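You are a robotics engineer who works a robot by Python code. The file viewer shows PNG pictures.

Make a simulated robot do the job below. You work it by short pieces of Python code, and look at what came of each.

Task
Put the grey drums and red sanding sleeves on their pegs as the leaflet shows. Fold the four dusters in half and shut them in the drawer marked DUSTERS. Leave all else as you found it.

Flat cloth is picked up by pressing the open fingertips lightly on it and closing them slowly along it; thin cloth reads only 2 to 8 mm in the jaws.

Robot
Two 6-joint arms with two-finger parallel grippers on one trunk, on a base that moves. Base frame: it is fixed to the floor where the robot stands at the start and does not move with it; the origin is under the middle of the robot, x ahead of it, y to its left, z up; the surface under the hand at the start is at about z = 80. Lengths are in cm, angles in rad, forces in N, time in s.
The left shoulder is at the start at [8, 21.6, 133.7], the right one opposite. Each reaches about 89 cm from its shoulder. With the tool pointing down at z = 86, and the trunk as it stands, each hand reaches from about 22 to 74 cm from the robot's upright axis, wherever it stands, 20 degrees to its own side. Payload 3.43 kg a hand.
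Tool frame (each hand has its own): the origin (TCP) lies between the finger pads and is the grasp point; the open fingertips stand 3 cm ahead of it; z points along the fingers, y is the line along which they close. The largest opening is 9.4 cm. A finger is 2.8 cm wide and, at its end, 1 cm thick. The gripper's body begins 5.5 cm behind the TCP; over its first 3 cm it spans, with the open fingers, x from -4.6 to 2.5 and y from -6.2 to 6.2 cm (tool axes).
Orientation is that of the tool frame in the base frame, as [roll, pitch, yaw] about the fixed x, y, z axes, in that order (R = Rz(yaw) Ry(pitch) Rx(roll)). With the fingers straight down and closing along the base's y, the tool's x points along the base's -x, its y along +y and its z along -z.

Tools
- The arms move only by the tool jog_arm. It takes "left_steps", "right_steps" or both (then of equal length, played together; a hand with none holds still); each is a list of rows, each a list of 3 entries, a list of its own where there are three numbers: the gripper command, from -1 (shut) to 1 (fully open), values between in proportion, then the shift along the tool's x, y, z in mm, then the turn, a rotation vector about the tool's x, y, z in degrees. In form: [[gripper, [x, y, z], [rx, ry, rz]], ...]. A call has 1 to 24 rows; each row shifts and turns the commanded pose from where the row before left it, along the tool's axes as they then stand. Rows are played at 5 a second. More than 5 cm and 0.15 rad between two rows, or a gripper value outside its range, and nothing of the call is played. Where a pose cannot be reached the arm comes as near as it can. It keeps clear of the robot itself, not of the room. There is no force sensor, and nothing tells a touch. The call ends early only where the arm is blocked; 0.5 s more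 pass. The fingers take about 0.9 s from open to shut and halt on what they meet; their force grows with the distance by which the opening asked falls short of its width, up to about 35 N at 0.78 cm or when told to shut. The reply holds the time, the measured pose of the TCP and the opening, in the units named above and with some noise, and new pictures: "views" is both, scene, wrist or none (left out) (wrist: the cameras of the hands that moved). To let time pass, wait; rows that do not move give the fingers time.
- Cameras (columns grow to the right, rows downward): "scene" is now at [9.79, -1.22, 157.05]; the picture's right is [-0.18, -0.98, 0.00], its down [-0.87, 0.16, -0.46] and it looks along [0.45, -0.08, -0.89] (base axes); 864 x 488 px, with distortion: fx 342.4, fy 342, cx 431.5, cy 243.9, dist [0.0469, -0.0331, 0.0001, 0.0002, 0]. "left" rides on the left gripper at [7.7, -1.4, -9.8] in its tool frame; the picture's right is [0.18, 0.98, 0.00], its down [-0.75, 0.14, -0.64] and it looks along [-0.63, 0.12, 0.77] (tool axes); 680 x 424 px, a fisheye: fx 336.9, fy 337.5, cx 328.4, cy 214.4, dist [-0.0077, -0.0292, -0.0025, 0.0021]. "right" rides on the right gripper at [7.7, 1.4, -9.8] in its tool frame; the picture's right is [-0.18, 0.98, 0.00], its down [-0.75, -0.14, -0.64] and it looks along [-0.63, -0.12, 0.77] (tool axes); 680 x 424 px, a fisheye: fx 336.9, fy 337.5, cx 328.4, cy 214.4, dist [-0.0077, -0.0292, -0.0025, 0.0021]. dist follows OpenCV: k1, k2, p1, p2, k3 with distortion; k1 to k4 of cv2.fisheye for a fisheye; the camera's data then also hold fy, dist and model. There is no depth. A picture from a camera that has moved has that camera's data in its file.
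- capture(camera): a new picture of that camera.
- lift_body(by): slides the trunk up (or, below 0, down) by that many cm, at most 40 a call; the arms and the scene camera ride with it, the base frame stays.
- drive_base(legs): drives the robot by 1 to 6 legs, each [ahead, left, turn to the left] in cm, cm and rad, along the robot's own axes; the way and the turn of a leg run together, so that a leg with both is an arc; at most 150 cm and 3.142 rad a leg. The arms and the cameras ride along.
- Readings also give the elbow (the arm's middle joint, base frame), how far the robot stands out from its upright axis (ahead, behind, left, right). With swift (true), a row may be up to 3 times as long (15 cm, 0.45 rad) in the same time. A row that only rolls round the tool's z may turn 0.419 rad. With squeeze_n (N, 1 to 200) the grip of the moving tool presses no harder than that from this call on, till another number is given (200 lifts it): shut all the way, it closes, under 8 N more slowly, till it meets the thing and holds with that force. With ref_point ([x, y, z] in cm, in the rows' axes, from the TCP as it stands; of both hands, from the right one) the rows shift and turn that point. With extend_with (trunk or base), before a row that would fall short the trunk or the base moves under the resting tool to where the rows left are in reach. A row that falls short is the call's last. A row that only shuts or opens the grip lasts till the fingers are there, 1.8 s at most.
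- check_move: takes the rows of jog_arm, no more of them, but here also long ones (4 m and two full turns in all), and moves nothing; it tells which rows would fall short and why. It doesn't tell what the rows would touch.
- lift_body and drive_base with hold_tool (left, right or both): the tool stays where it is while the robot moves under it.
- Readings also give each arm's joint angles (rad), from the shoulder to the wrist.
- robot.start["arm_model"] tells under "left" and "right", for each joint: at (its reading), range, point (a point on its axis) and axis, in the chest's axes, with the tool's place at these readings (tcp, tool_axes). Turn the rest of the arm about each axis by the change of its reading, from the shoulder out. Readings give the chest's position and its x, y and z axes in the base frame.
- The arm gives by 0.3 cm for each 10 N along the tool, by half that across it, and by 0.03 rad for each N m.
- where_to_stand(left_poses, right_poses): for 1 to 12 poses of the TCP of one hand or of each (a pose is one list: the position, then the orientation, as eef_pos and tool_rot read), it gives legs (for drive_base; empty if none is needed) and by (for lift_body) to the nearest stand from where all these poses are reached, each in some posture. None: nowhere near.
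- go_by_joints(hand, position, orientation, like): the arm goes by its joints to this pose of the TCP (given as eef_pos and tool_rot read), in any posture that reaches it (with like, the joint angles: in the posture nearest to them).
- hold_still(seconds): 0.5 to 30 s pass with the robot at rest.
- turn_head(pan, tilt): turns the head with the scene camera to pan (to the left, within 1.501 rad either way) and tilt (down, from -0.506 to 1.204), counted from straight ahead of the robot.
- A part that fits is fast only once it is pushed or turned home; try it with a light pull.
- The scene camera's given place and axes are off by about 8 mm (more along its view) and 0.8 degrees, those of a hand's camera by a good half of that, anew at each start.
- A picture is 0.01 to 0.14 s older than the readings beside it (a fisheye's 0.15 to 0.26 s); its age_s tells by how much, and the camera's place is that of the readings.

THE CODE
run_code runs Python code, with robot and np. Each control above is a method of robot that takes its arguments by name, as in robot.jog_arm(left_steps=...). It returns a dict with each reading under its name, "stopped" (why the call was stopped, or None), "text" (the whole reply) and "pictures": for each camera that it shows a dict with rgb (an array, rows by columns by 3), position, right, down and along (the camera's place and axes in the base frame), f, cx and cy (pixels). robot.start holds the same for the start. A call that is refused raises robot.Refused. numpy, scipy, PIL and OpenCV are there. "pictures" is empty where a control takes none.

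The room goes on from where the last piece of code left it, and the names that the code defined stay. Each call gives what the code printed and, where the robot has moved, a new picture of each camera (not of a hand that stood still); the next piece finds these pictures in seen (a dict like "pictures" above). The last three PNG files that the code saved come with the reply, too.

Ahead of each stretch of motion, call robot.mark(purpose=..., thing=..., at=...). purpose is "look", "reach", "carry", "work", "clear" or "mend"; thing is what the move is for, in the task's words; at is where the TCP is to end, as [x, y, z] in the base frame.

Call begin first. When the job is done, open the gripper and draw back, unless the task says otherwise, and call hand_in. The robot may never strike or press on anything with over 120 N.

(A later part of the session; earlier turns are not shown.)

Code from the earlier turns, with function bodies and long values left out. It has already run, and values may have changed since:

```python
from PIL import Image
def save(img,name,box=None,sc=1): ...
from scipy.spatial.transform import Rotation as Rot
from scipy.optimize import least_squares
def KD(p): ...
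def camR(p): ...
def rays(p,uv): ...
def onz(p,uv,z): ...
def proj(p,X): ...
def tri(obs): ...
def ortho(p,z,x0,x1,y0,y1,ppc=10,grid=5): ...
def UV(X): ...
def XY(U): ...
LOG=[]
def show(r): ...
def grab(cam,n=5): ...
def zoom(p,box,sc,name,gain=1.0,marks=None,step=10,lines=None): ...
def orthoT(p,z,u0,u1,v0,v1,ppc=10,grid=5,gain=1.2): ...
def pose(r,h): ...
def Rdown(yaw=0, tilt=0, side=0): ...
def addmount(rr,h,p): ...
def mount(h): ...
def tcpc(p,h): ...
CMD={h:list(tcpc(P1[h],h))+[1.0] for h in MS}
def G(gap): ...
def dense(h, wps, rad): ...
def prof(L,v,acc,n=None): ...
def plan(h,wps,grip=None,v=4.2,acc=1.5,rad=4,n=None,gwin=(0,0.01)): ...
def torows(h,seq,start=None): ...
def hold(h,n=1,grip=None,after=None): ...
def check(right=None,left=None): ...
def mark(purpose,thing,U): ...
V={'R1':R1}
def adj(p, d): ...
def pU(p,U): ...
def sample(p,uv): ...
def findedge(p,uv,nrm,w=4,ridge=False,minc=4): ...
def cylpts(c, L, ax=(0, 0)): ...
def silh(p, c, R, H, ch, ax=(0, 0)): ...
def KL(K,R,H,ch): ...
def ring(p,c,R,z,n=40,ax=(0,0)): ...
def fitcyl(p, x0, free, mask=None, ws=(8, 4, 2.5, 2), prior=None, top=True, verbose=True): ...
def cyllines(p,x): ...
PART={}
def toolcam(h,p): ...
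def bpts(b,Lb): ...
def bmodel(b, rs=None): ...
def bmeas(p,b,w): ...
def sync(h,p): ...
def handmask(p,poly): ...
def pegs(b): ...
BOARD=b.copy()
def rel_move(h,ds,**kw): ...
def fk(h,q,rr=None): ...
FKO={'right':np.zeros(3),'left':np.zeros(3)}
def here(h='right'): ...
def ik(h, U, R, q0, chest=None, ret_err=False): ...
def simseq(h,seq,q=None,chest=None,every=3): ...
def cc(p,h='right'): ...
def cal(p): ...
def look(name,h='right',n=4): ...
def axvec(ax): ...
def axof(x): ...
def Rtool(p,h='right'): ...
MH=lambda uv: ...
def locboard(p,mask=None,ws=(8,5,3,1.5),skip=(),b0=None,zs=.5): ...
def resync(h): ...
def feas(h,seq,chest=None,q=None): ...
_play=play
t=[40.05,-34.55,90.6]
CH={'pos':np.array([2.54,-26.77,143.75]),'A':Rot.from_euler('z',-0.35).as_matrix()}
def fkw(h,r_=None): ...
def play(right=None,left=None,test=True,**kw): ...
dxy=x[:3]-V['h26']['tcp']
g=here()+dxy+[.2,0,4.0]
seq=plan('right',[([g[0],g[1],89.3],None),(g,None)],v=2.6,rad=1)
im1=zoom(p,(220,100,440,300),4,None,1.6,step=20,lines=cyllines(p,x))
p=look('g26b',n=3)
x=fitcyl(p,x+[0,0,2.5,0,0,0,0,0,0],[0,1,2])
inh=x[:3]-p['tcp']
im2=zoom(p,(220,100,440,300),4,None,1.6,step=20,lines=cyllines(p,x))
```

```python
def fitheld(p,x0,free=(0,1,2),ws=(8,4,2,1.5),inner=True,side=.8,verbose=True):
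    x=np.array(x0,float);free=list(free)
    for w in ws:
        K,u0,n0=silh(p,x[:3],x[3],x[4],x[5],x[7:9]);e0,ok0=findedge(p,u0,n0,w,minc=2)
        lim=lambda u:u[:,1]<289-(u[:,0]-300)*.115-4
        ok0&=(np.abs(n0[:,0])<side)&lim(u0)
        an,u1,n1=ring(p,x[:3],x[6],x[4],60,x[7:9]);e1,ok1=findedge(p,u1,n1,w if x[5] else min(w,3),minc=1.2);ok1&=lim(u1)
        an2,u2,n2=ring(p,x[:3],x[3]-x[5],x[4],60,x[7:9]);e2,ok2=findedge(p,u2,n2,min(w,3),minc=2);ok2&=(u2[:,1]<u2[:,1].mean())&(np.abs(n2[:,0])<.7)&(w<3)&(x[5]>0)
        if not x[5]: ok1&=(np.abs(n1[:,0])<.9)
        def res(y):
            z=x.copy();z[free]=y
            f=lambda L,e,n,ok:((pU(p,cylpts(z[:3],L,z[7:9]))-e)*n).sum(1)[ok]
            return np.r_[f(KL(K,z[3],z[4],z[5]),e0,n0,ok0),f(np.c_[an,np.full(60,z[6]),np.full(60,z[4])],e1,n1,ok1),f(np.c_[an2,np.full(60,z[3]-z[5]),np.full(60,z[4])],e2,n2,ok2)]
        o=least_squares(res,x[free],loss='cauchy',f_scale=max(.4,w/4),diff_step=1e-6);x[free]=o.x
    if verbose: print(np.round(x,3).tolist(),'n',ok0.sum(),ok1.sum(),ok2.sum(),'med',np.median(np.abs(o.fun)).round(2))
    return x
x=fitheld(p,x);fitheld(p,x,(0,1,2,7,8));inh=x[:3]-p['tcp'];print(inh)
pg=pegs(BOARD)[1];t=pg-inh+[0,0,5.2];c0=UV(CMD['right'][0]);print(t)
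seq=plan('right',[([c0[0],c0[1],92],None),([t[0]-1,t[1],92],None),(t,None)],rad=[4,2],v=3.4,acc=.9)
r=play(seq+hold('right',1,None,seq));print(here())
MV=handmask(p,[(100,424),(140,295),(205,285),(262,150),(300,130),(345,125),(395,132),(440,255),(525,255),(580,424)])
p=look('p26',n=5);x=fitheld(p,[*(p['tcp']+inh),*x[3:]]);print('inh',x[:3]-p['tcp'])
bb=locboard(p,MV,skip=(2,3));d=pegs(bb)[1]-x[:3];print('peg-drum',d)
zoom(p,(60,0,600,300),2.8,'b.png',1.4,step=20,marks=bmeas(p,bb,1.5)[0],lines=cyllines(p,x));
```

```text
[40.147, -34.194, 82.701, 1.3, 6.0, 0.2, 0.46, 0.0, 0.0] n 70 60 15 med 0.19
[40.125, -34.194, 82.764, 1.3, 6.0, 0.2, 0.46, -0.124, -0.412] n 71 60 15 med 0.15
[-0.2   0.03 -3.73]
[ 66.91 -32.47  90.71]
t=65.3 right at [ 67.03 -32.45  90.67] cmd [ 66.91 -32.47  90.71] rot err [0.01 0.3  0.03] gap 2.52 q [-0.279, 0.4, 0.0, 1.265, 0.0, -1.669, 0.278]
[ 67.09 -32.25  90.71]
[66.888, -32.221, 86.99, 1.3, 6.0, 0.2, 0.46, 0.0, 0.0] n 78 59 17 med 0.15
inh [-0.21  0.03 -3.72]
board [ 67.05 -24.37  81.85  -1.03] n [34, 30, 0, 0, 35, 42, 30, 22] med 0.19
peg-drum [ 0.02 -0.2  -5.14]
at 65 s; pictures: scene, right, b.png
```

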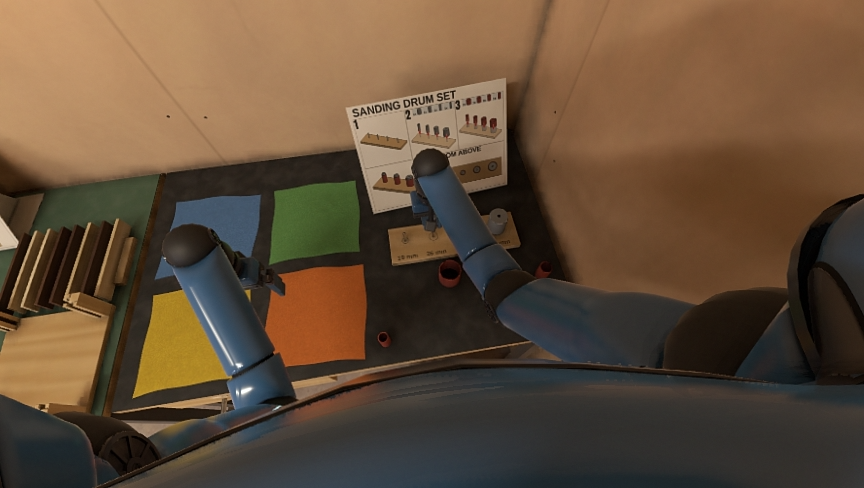

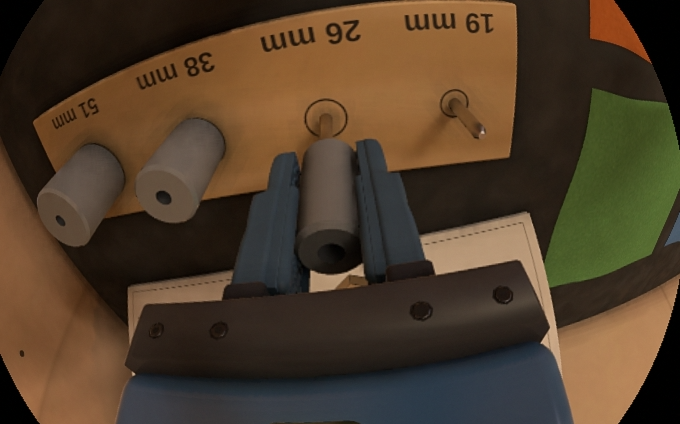

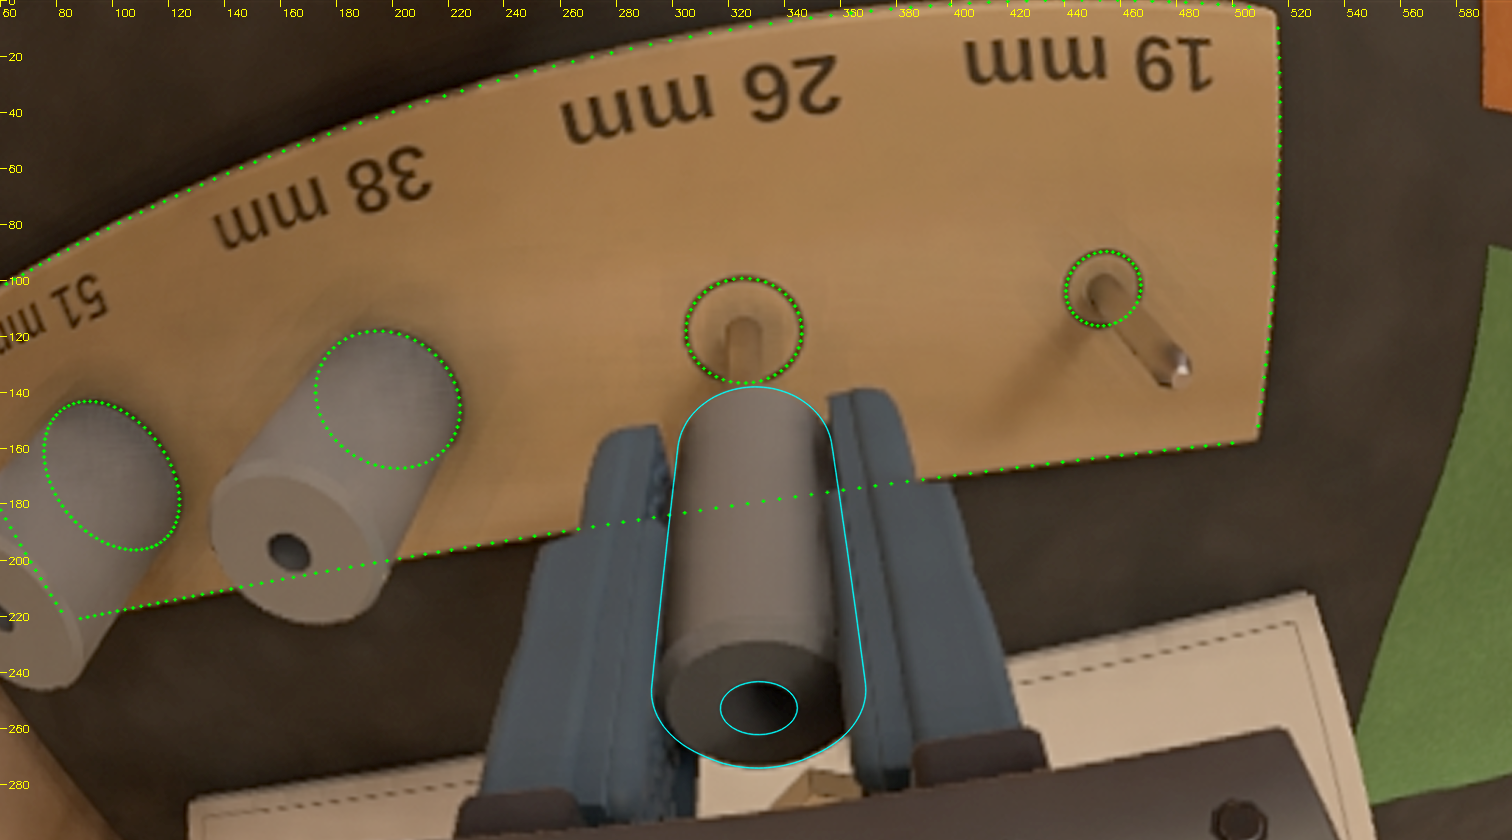

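```python
def insert(key,k,x,bb,d,skip,tol=.13):
    r=play(rel_move('right',[(d[0],d[1],-.65)],v=1,acc=.6)+hold('right',0));
    inh=x[:3]-V['p'+key]['tcp']
    p=look('q'+key,n=4);x=fitheld(p,[*(p['tcp']+inh),*x[3:]],ws=(3,2,1.5));print('inh',x[:3]-p['tcp'],inh)
    bb=locboard(p,MV,skip=skip,b0=bb,ws=(5,3,1.5));d=pegs(bb)[k]-x[:3];print('peg-drum',d)
    if np.hypot(*d[:2])>tol or np.linalg.norm(x[:3]-p['tcp']-inh)>.15: return p,x,bb,d,False
    r=play(rel_move('right',[(d[0],d[1],-.4),(d[0],d[1],d[2]+.03)],v=1.2,acc=.5,rad=.3))
    p=look('i'+key,n=3);x=fitheld(p,[*(p['tcp']+inh),*x[3:]],ws=(3,2,1.5));print('inh',x[:3]-p['tcp'],inh)
    bb=locboard(p,MV,skip=(*skip,k),b0=bb,ws=(5,3,1.5));d=pegs(bb)[k]-x[:3];print('peg-drum',d)
    return p,x,bb,d,True
p,x,bb,d,ok=insert('26',1,x,bb,d,(2,3));print(ok)
zoom(p,(60,0,600,300),2.8,'b.png',1.4,step=20,marks=bmeas(p,bb,1.5)[0],lines=cyllines(p,x));
```

```text
t=65.9 right at [ 66.93 -32.52  89.92] cmd [ 66.93 -32.67  90.06] rot err [0.03 0.17 0.03] gap 2.52 q [-0.278, 0.4, 0.0, 1.248, 0.0, -1.649, 0.276]
[66.955, -32.261, 86.434, 1.3, 6.0, 0.2, 0.46, 0.0, 0.0] n 78 59 16 med 0.17
inh [-0.19  0.02 -3.74] [-0.21  0.03 -3.72]
board [ 66.89 -24.45  81.59  -0.98] n [34, 30, 0, 0, 64, 44, 30, 18] med 0.28
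peg-drum [-0.2  -0.25 -4.85]
False
at 66 s; pictures: scene, right, b.png
```

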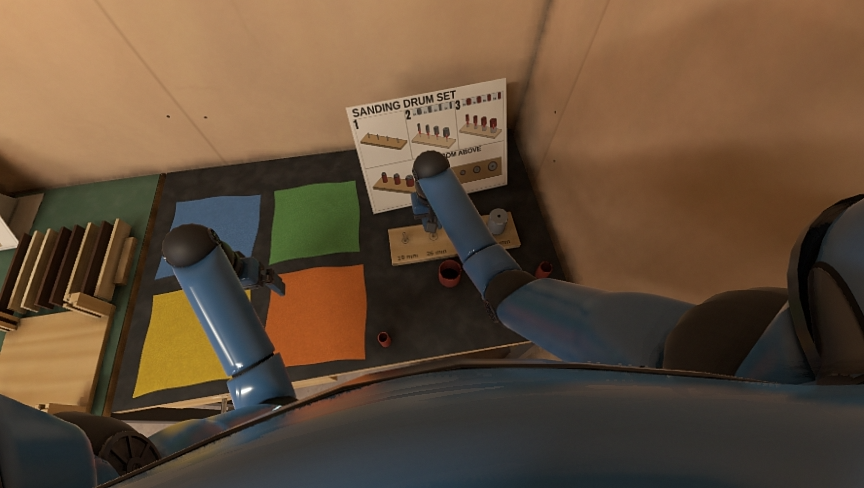

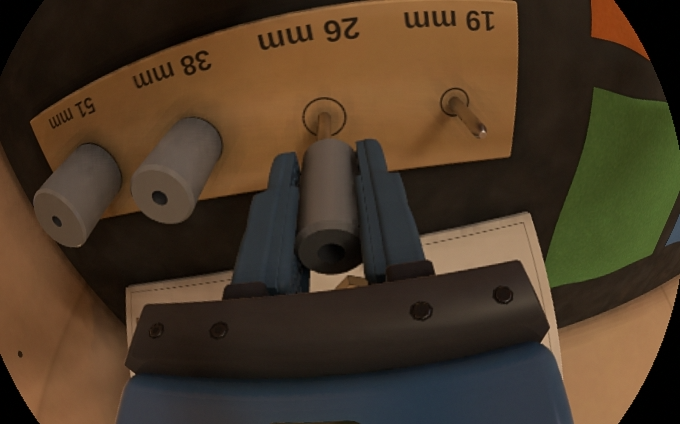

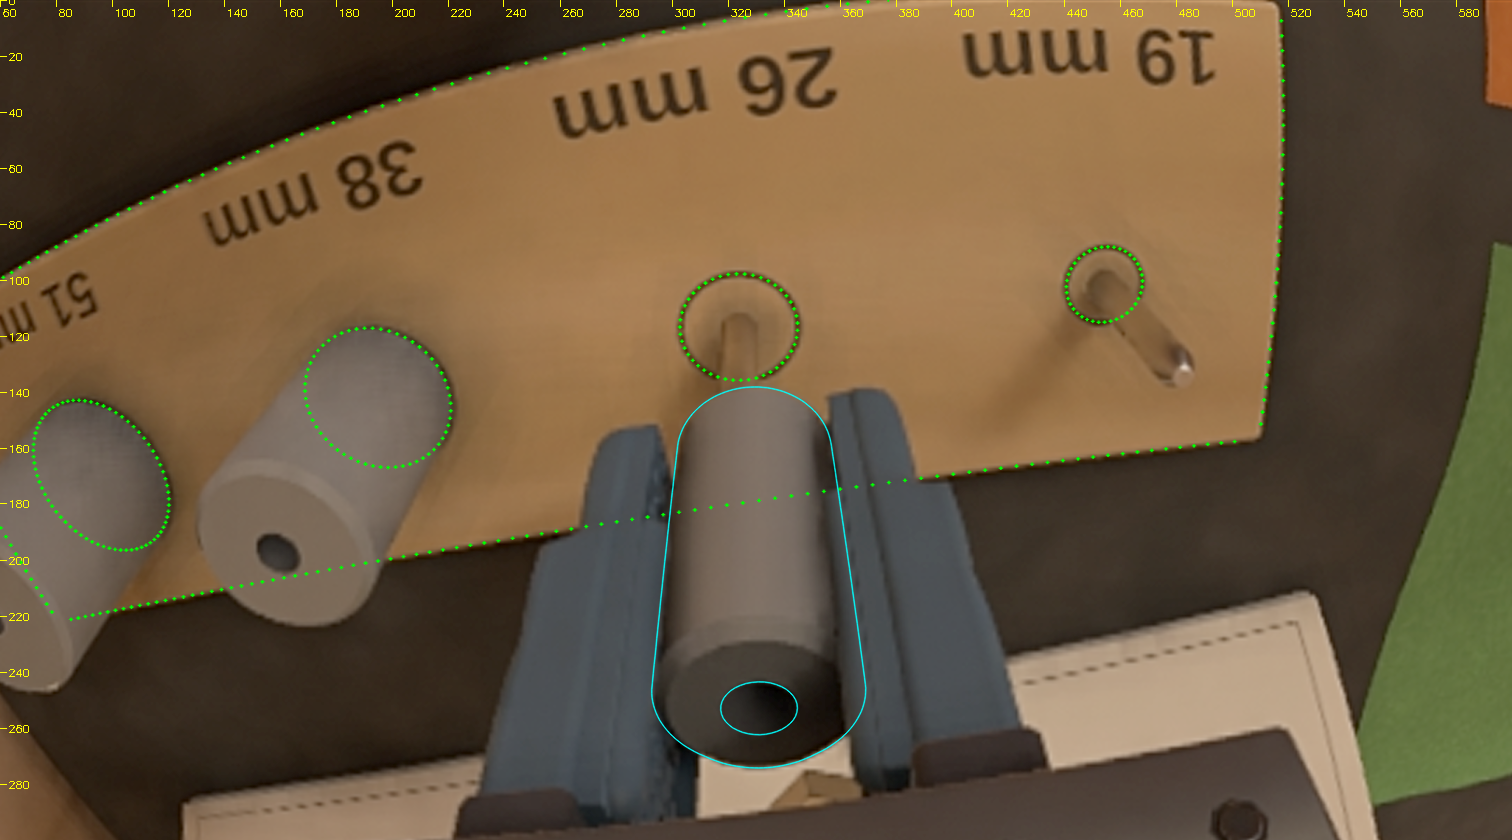

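```python
def settle(t=.5):
    r=robot.hold_still(seconds=t);LOG.append(r);return r
r=settle();print(here(),r['right_joint angles'])
p=look('q26',n=4);x=fitheld(p,[*(p['tcp']+inh),*x[3:]],ws=(3,2,1.5))
bb=locboard(p,MV,skip=(2,3),b0=bb,ws=(6,3,1.5));d=pegs(bb)[1]-x[:3];print('peg-drum',d)
```

```text
[ 67.02 -32.32  90.01] [-0.278, 0.398, 0.0, 1.246, 0.0, -1.648, 0.276]
[66.817, -32.291, 86.285, 1.3, 6.0, 0.2, 0.46, 0.0, 0.0] n 79 58 17 med 0.16
board [ 66.88 -24.38  81.88  -1.02] n [34, 26, 0, 0, 43, 44, 30, 21] med 0.2
peg-drum [-0.08 -0.15 -4.4 ]
at 66 s; pictures: scene
```

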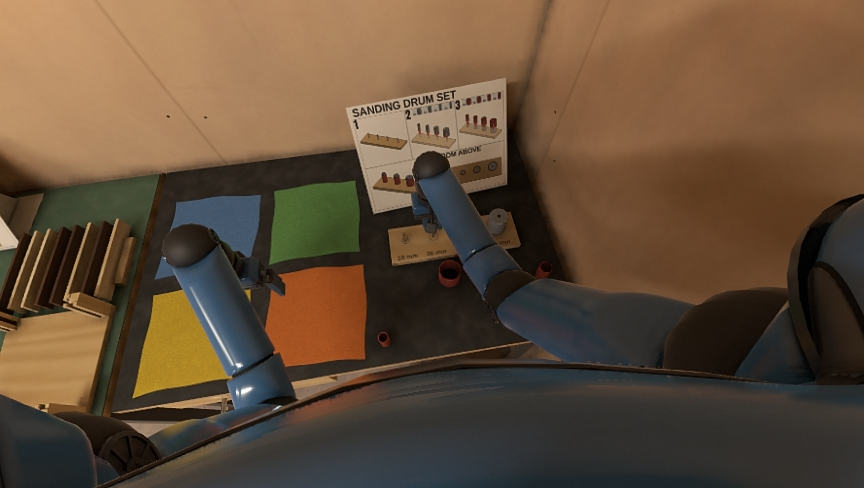

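```python
def down(key,k,x,bb,d,skip,inh,mask=None,extra=0.):
    seq=rel_move('right',[(d[0],d[1],-.15),(d[0],d[1],d[2]+extra)],v=1.2,acc=.4,rad=.1)
    r=play(seq+hold('right',1,None,seq))
    p=look('i'+key,n=3);x=fitheld(p,[*(p['tcp']+inh),*x[3:]],ws=(3,2,1.5));print('inh',x[:3]-p['tcp'],inh)
    bb=locboard(p,mask or MV,skip=(*skip,k),b0=bb,ws=(5,3,1.5));d=pegs(bb)[k]-x[:3];print('peg-part',d)
    return p,x,bb,d
p,x,bb,d=down('26',1,x,bb,d,(2,3),inh)
zoom(p,(60,0,600,300),2.8,'b.png',1.4,step=20,marks=bmeas(p,bb,1.5)[0],lines=cyllines(p,x));
```

```text
t=68.1 right at [ 66.76 -32.59  85.4 ] cmd [ 66.85 -32.82  85.66] rot err [-0.01  0.07 -0.14] gap 2.52 q [-0.278, 0.405, 0.0, 1.1, -0.002, -1.506, 0.278]
[66.569, -32.383, 82.045, 1.3, 6.0, 0.2, 0.46, 0.0, 0.0] n 79 59 17 med 0.22
inh [-0.26  0.03 -3.67] [-0.2   0.03 -3.73]
board [ 66.88 -24.33  81.68  -0.93] n [34, 0, 0, 0, 78, 36, 30, 13] med 0.14
peg-part [ 0.18 -0.01 -0.36]
at 68 s; pictures: scene, right, b.png
```

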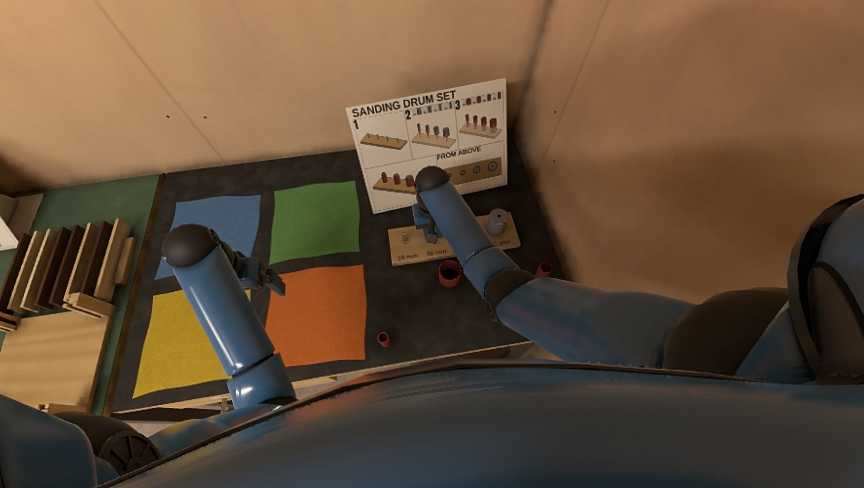

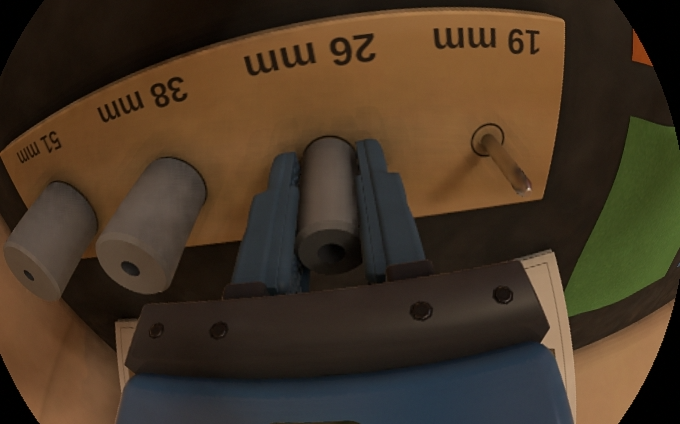

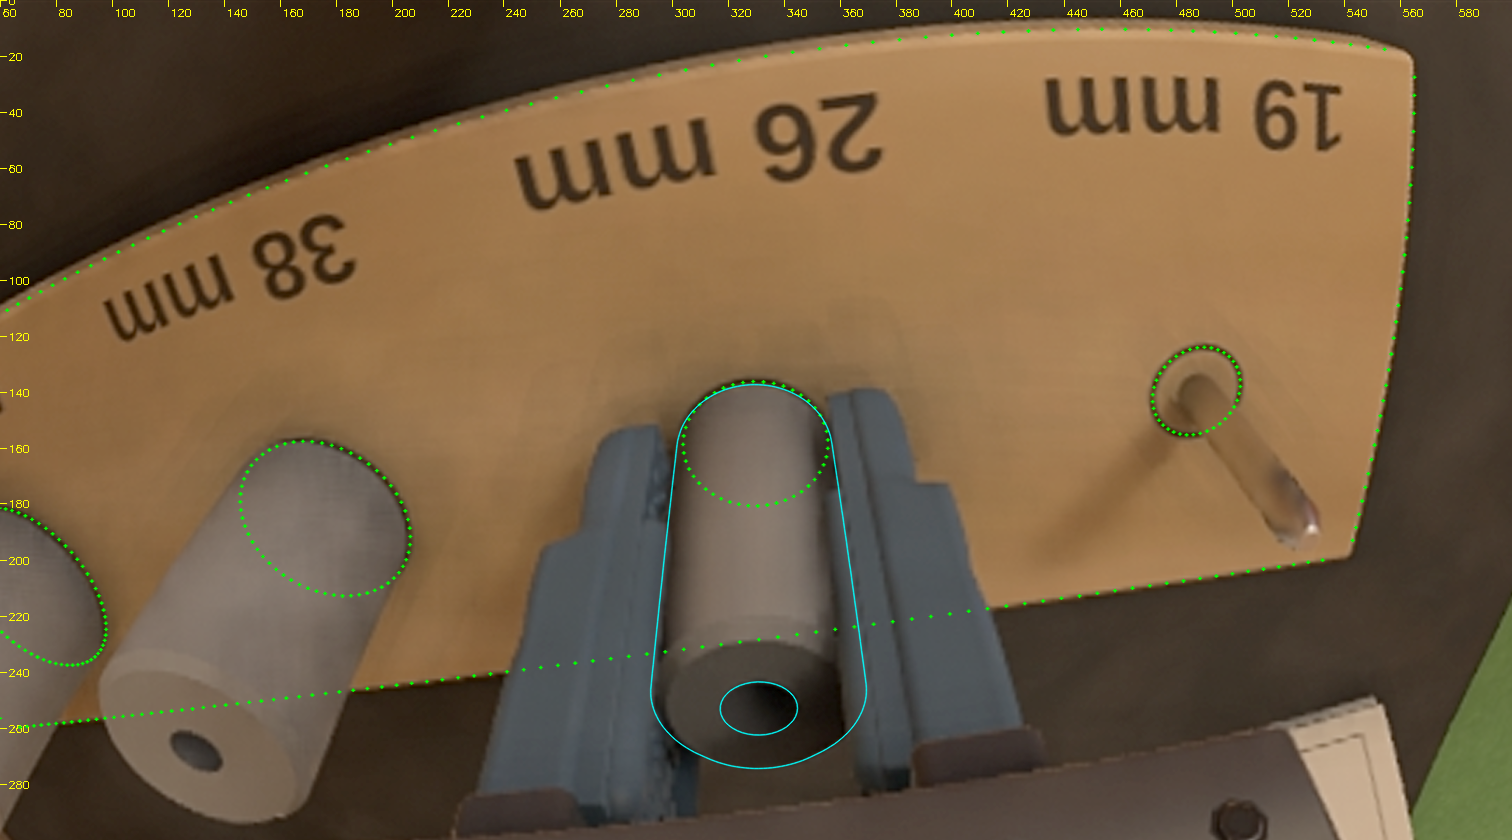

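```python
def release_to(prev,gap_open,thing,t,gap,Rn=None,up=93,mid=None):
    c0=UV(CMD['right'][0])
    mark('clear',prev,[c0[0],c0[1],up])
    play(hold('right',1,G(gap_open)),quiet=True)
    mark('reach',thing,[t[0],t[1],84])
    Rn=Rdown() if Rn is None else Rn
    dv=np.array(t[:2])-c0[:2];dv/=np.linalg.norm(dv)
    wp=[([c0[0],c0[1],up+.5],CMD['right'][1])]+(mid or [])+[([t[0]-dv[0]*1.5,t[1]-dv[1]*1.5,up-.5],Rn),(t,Rn)]
    seq=plan('right',wp,G(gap),rad=2.5,gwin=(.4,.8),v=4.4)
    r=play(seq+hold('right',1,None,seq));print(here());return r
release_to('grey drum 26 mm',4.4,'grey drum 19 mm',[47.1,-42.65,90.6],4.0)
p=look('h19');x=fitcyl(p,[47,-42.5,80,.95,6,.2,.46,0,0],[0,1,2]);PART['d19']=x
zoom(p,(0,0,680,300),2.2,'b.png',1.3,step=20,lines=cyllines(p,x))
def grip(key,x,p,deep=3.9,du=.2,ztab=80.0):
    # depth along the line of sight is taken from the known table height
    o=UV(p['position']);mid=x[:3]+[0,0,x[4]/2];k=(ztab+x[4]/2-o[2])/(mid[2]-o[2]);c=o+(mid-o)*k;c[2]=ztab
    err=here()-UV(CMD['right'][0]);g=c+[du,0,deep]-err*[.5,.7,0];print('grip at',g,'part',c)
    seq=plan('right',[([g[0],g[1],ztab+x[4]+3.3],None),(g,None)],v=2.6,rad=1)
    r=play(seq+hold('right',2,-1,seq));print(here())
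    return r,c
if abs(x[2]-80)<.5:
    r,c=grip('19',x,p)
    p=look('g19',n=3);x=fitheld(p,[c[0],p['tcp'][1],c[2],*x[3:]]);inh=x[:3]-p['tcp'];print('inh',inh)
    zoom(p,(220,100,440,300),4,'a.png',1.6,step=20,lines=cyllines(p,x))
```

```text
t=71.3 right at [ 46.94 -42.63  90.37] cmd [ 47.1  -42.65  90.6 ] rot err [0.01 0.3  0.08] gap 4.04 q [-0.12, -0.213, 0.0, 2.011, -0.002, -1.803, 0.12]
[ 47.02 -42.57  90.69]
[47.097, -42.857, 79.754, 0.95, 6.0, 0.2, 0.46, 0.0, 0.0] n 145 40 med 0.12
grip at [ 47.22 -42.89  83.9 ] part [ 46.98 -42.83  80.  ]
t=73.4 right at [ 46.98 -42.68  83.92] cmd [ 47.22 -42.89  83.9 ] rot err [-0.06  0.45  0.03] gap 1.78 q [-0.122, -0.211, 0.0, 1.801, -0.002, -1.597, 0.12]
[ 47.1  -42.5   84.04]
[47.21, -42.49, 80.086, 0.95, 6.0, 0.2, 0.46, 0.0, 0.0] n 79 60 15 med 0.24
inh [ 0.11  0.01 -3.96]
at 73 s; pictures: scene, right, b.png, a.png
```

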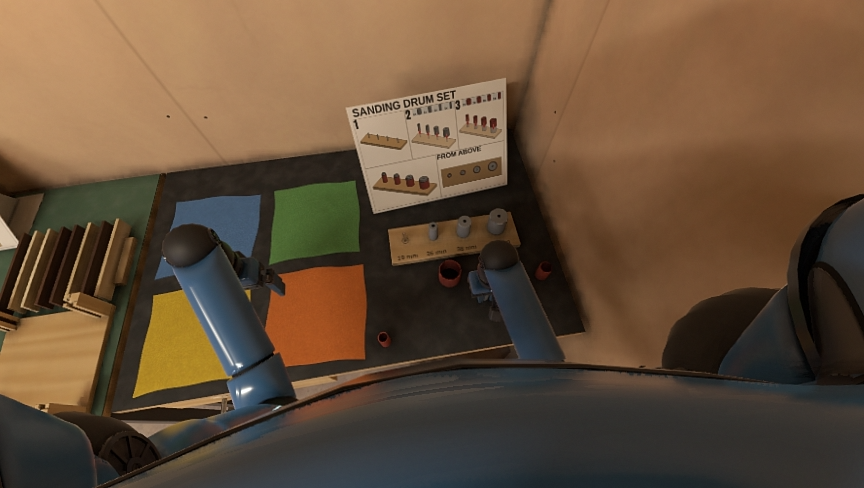

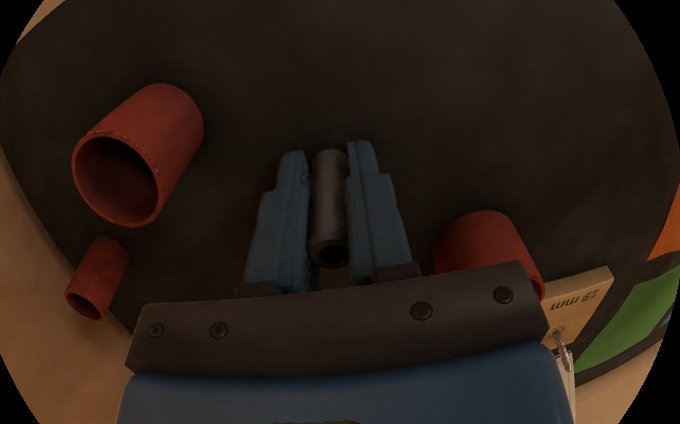

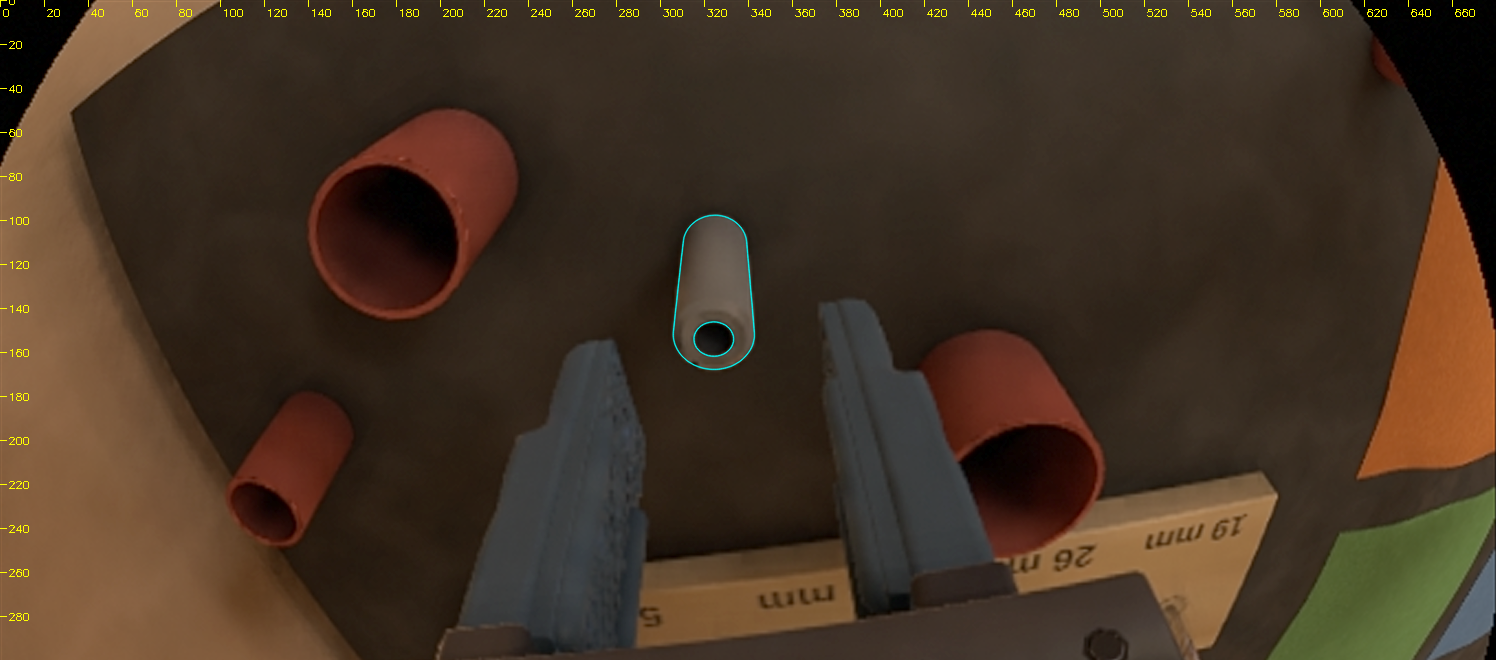

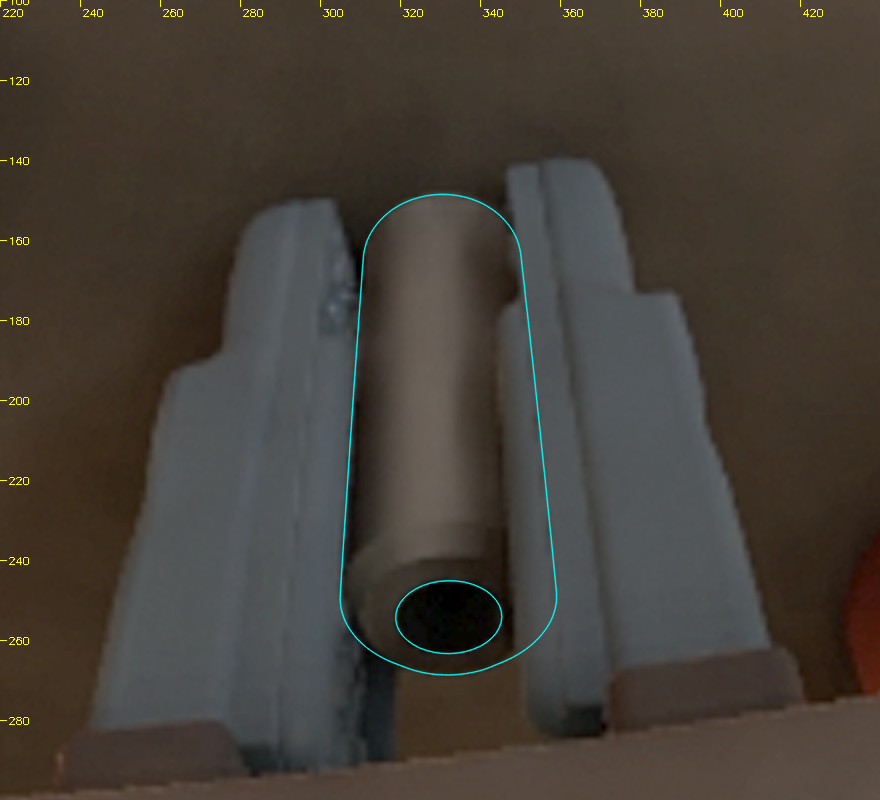

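```python
def carry(thing,k,inh,hov,up,via=None):
    pg=pegs(BOARD)[k];t=pg-inh+[0,0,hov];c0=UV(CMD['right'][0])
    mark('carry',thing,pg-inh)
    dv=t[:2]-c0[:2];dv/=np.linalg.norm(dv)
    seq=plan('right',[([c0[0],c0[1],up],None)]+(via or [])+[([t[0]-dv[0],t[1]-dv[1],up],Rdown()),(t,Rdown())],rad=[3]+[3]*len(via or [])+[2],v=3.4,acc=.8)
    r=play(seq+hold('right',2,None,seq));print(here());return r
BOARD[:4]=[66.92,-24.37,81.8,-1.0]
r=carry('grey drum 19 mm',0,inh,4.9,92.6)
p=look('p19',n=5);x=fitheld(p,[*(p['tcp']+inh),*x[3:]]);print('inh',x[:3]-p['tcp']);fitheld(p,x,(0,1,2,7,8))
bb=locboard(p,MV,skip=(1,2,3));d=pegs(bb)[0]-x[:3];print('peg-drum',d)
zoom(p,(60,0,600,300),2.8,'b.png',1.4,step=20,marks=bmeas(p,bb,1.5)[0],lines=cyllines(p,x));
```

```text
t=76.9 right at [ 66.7  -24.34  90.72] cmd [ 66.81 -24.38  90.66] rot err [-0.04  0.32  0.03] gap 1.78 q [-0.431, 0.483, 0.0, 1.134, 0.0, -1.623, 0.431]
[ 66.74 -24.18  90.74]
[66.857, -24.164, 86.789, 0.95, 6.0, 0.2, 0.46, 0.0, 0.0] n 78 56 16 med 0.18
inh [ 0.11  0.01 -3.96]
[66.857, -24.161, 86.79, 0.95, 6.0, 0.2, 0.46, 0.03, -0.018] n 78 56 16 med 0.19
board [ 66.86 -24.46  81.97  -1.  ] n [23, 0, 0, 0, 61, 42, 24, 12] med 0.36
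peg-drum [ 0.   -0.3  -4.82]
at 77 s; pictures: scene, right, b.png
```

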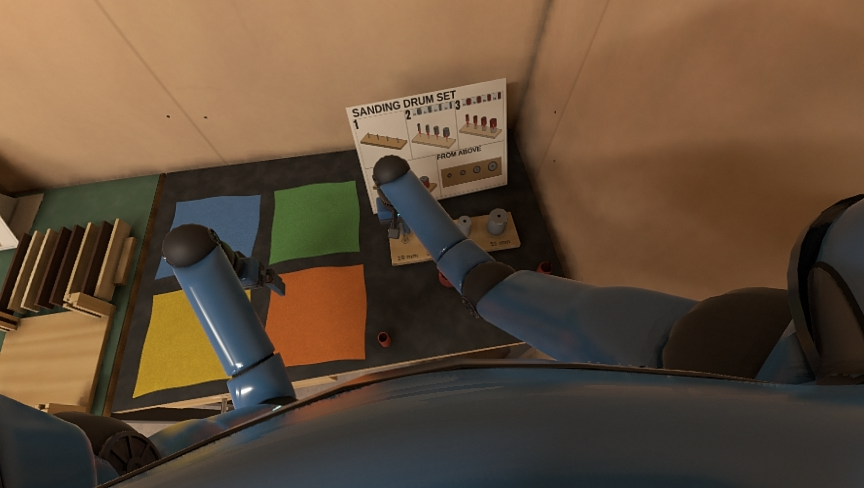

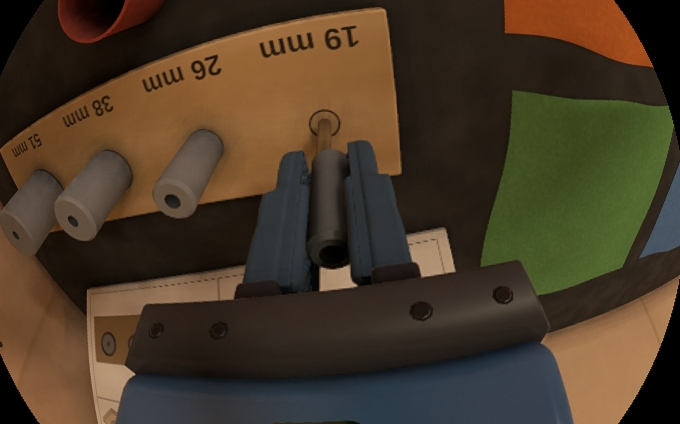

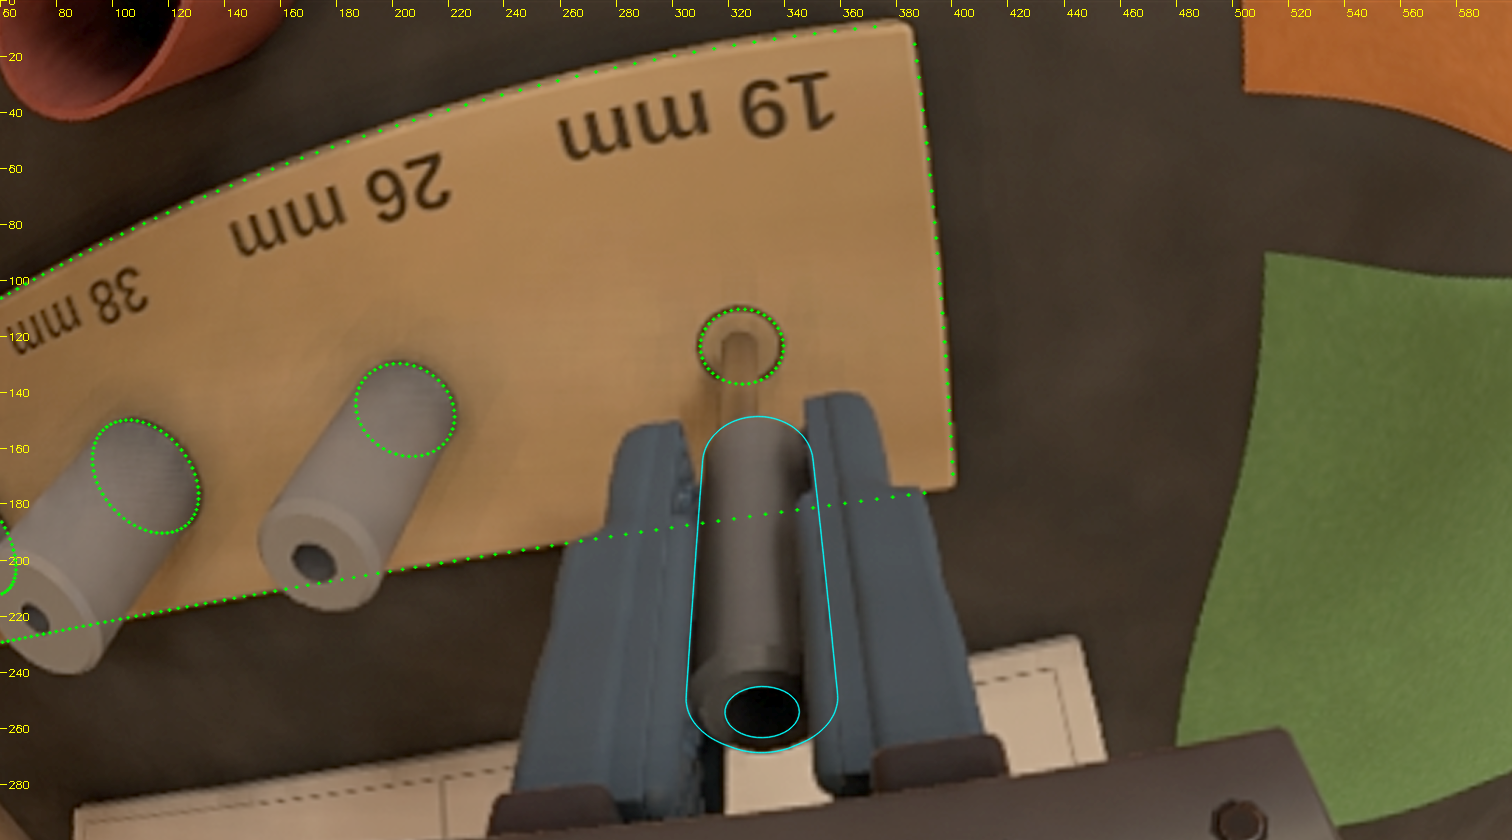

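```python
def nudge(key,k,x,bb,d,skip,inh,dz=-.3,mask=None):
    seq=rel_move('right',[(d[0],d[1],dz)],v=1,acc=.6);r=play(seq+hold('right',3,None,seq),quiet=True)
    p=look('q'+key,n=4);x=fitheld(p,[*(p['tcp']+inh),*x[3:]],ws=(3,2,1.5))
    bb=locboard(p,mask or MV,skip=skip,b0=bb,ws=(5,3,1.5));d=pegs(bb)[k]-x[:3];print('peg-part',d)
    return p,x,bb,d
p,x,bb,d=nudge('19',0,x,bb,d+[.03,-.1,0],(1,2,3),inh)
if np.hypot(*d[:2])<.2:
    p,x,bb,d=down('19',0,x,bb,d,(1,2,3),inh,extra=-.1)
zoom(p,(60,0,600,300),2.8,'b.png',1.4,step=20,marks=bmeas(p,bb,1.5)[0],lines=cyllines(p,x));
```

```text
[66.843, -24.447, 86.545, 0.95, 6.0, 0.2, 0.46, 0.0, 0.0] n 79 57 15 med 0.19
board [ 66.86 -24.45  82.02  -1.11] n [21, 0, 0, 0, 49, 43, 27, 14] med 0.36
peg-part [ 0.01 -0.01 -4.52]
t=79.7 right at [ 66.55 -24.63  85.64] cmd [ 66.85 -24.79  85.73] rot err [-0.19  0.25 -0.14] gap 1.78 q [-0.428, 0.51, 0.0, 0.934, -0.002, -1.449, 0.428]
[66.727, -24.315, 82.061, 0.95, 6.0, 0.2, 0.46, 0.0, 0.0] n 76 54 16 med 0.26
inh [-0.07  0.05 -3.78] [ 0.11  0.01 -3.96]
board [ 66.97 -24.33  81.83  -0.79] n [0, 0, 0, 0, 64, 26, 27, 3] med 0.1
peg-part [ 0.24 -0.01 -0.23]
at 80 s; pictures: scene, right, b.png
```

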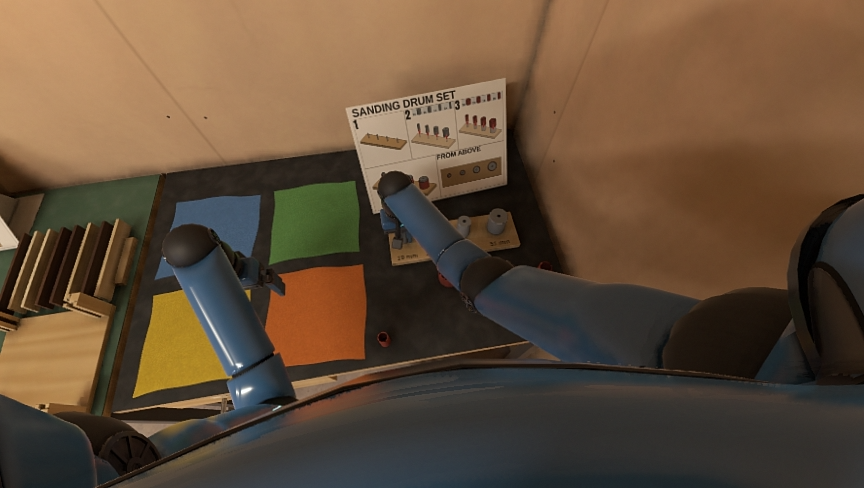

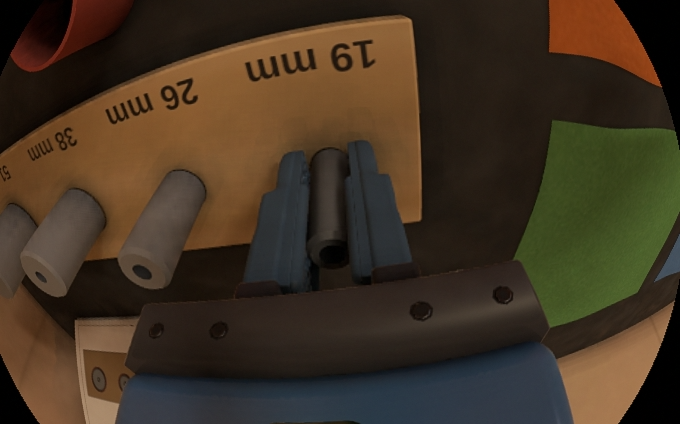

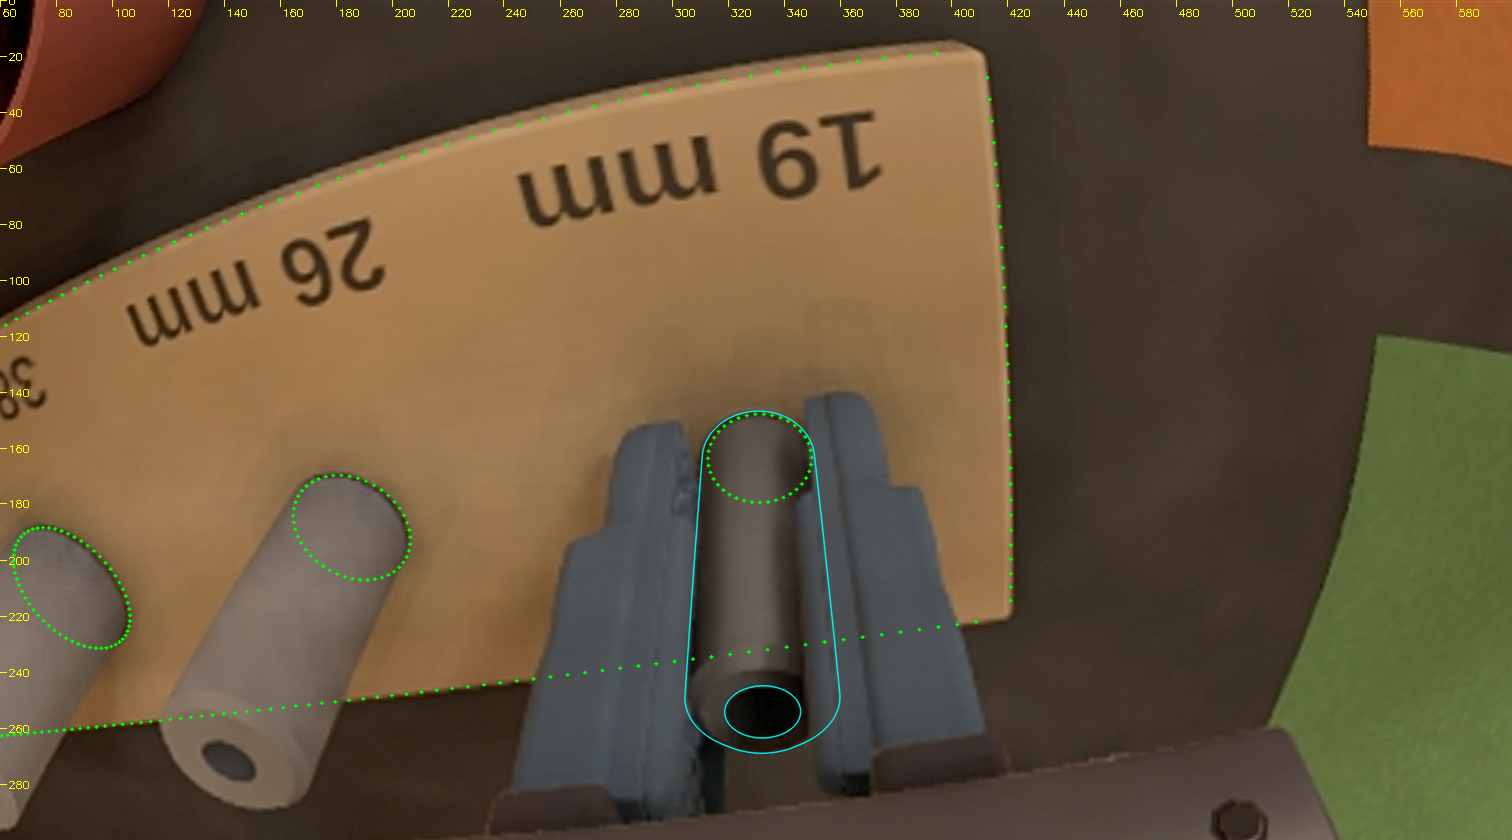

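```python
release_to('grey drum 19 mm',3.8,'red sleeve 51 mm',[54.5,-34.7,89.7],7.8)
p=look('hs51');x=fitcyl(p,[54.25,-34.65,80,2.85,5,0,2.62,0,0],[0,1,3,4,6]);x=fitcyl(p,[*x[:3],2.85,5,0,2.62,0,0],[0,1,2]);PART['s51']=x
zoom(p,(0,0,680,300),2.2,'b.png',1.3,step=20,lines=cyllines(p,x))
for k,uv,R in(('s38',(176,104),2.2),('s26',(119,231),1.6)):
    c=UV(onz(V['h19'],[uv],85)[0]);PART[k]=fitcyl(V['h19'],[c[0],c[1],80,R,5,0,R-.225,0,0],[0,1,3,4,6],ws=(5,3,1.5))
c=UV(onz(V['h26'],[(608,122)],85)[0]);PART['s19']=fitcyl(V['h26'],[c[0],c[1],80,1.25,5,0,1.025,0,0],[0,1,3,4,6],ws=(5,3,1.5))
```

```text
t=82.9 right at [ 54.38 -34.62  89.46] cmd [ 54.5 -34.7  89.7] rot err [ 0.18  0.24 -0.15] gap 7.79 q [-0.314, 0.03, 0.0, 1.733, 0.002, -1.765, 0.314]
[ 54.42 -34.49  89.67]
[54.473, -34.694, 80.0, 2.87, 4.91, 0.0, 2.647, 0.0, 0.0] n 150 36 med 0.12
[54.439, -34.688, 79.988, 2.85, 5.0, 0.0, 2.62, 0.0, 0.0] n 150 36 med 0.18
[43.072, -50.183, 80.0, 2.176, 4.942, 0.0, 1.957, 0.0, 0.0] n 150 40 med 0.1
[50.579, -59.199, 80.0, 1.584, 4.943, 0.0, 1.359, 0.0, 0.0] n 148 40 med 0.11
[40.523, -15.486, 80.0, 1.254, 4.846, 0.0, 0.938, 0.0, 0.0] n 148 31 med 0.22
at 83 s; pictures: scene, right, b.png
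```

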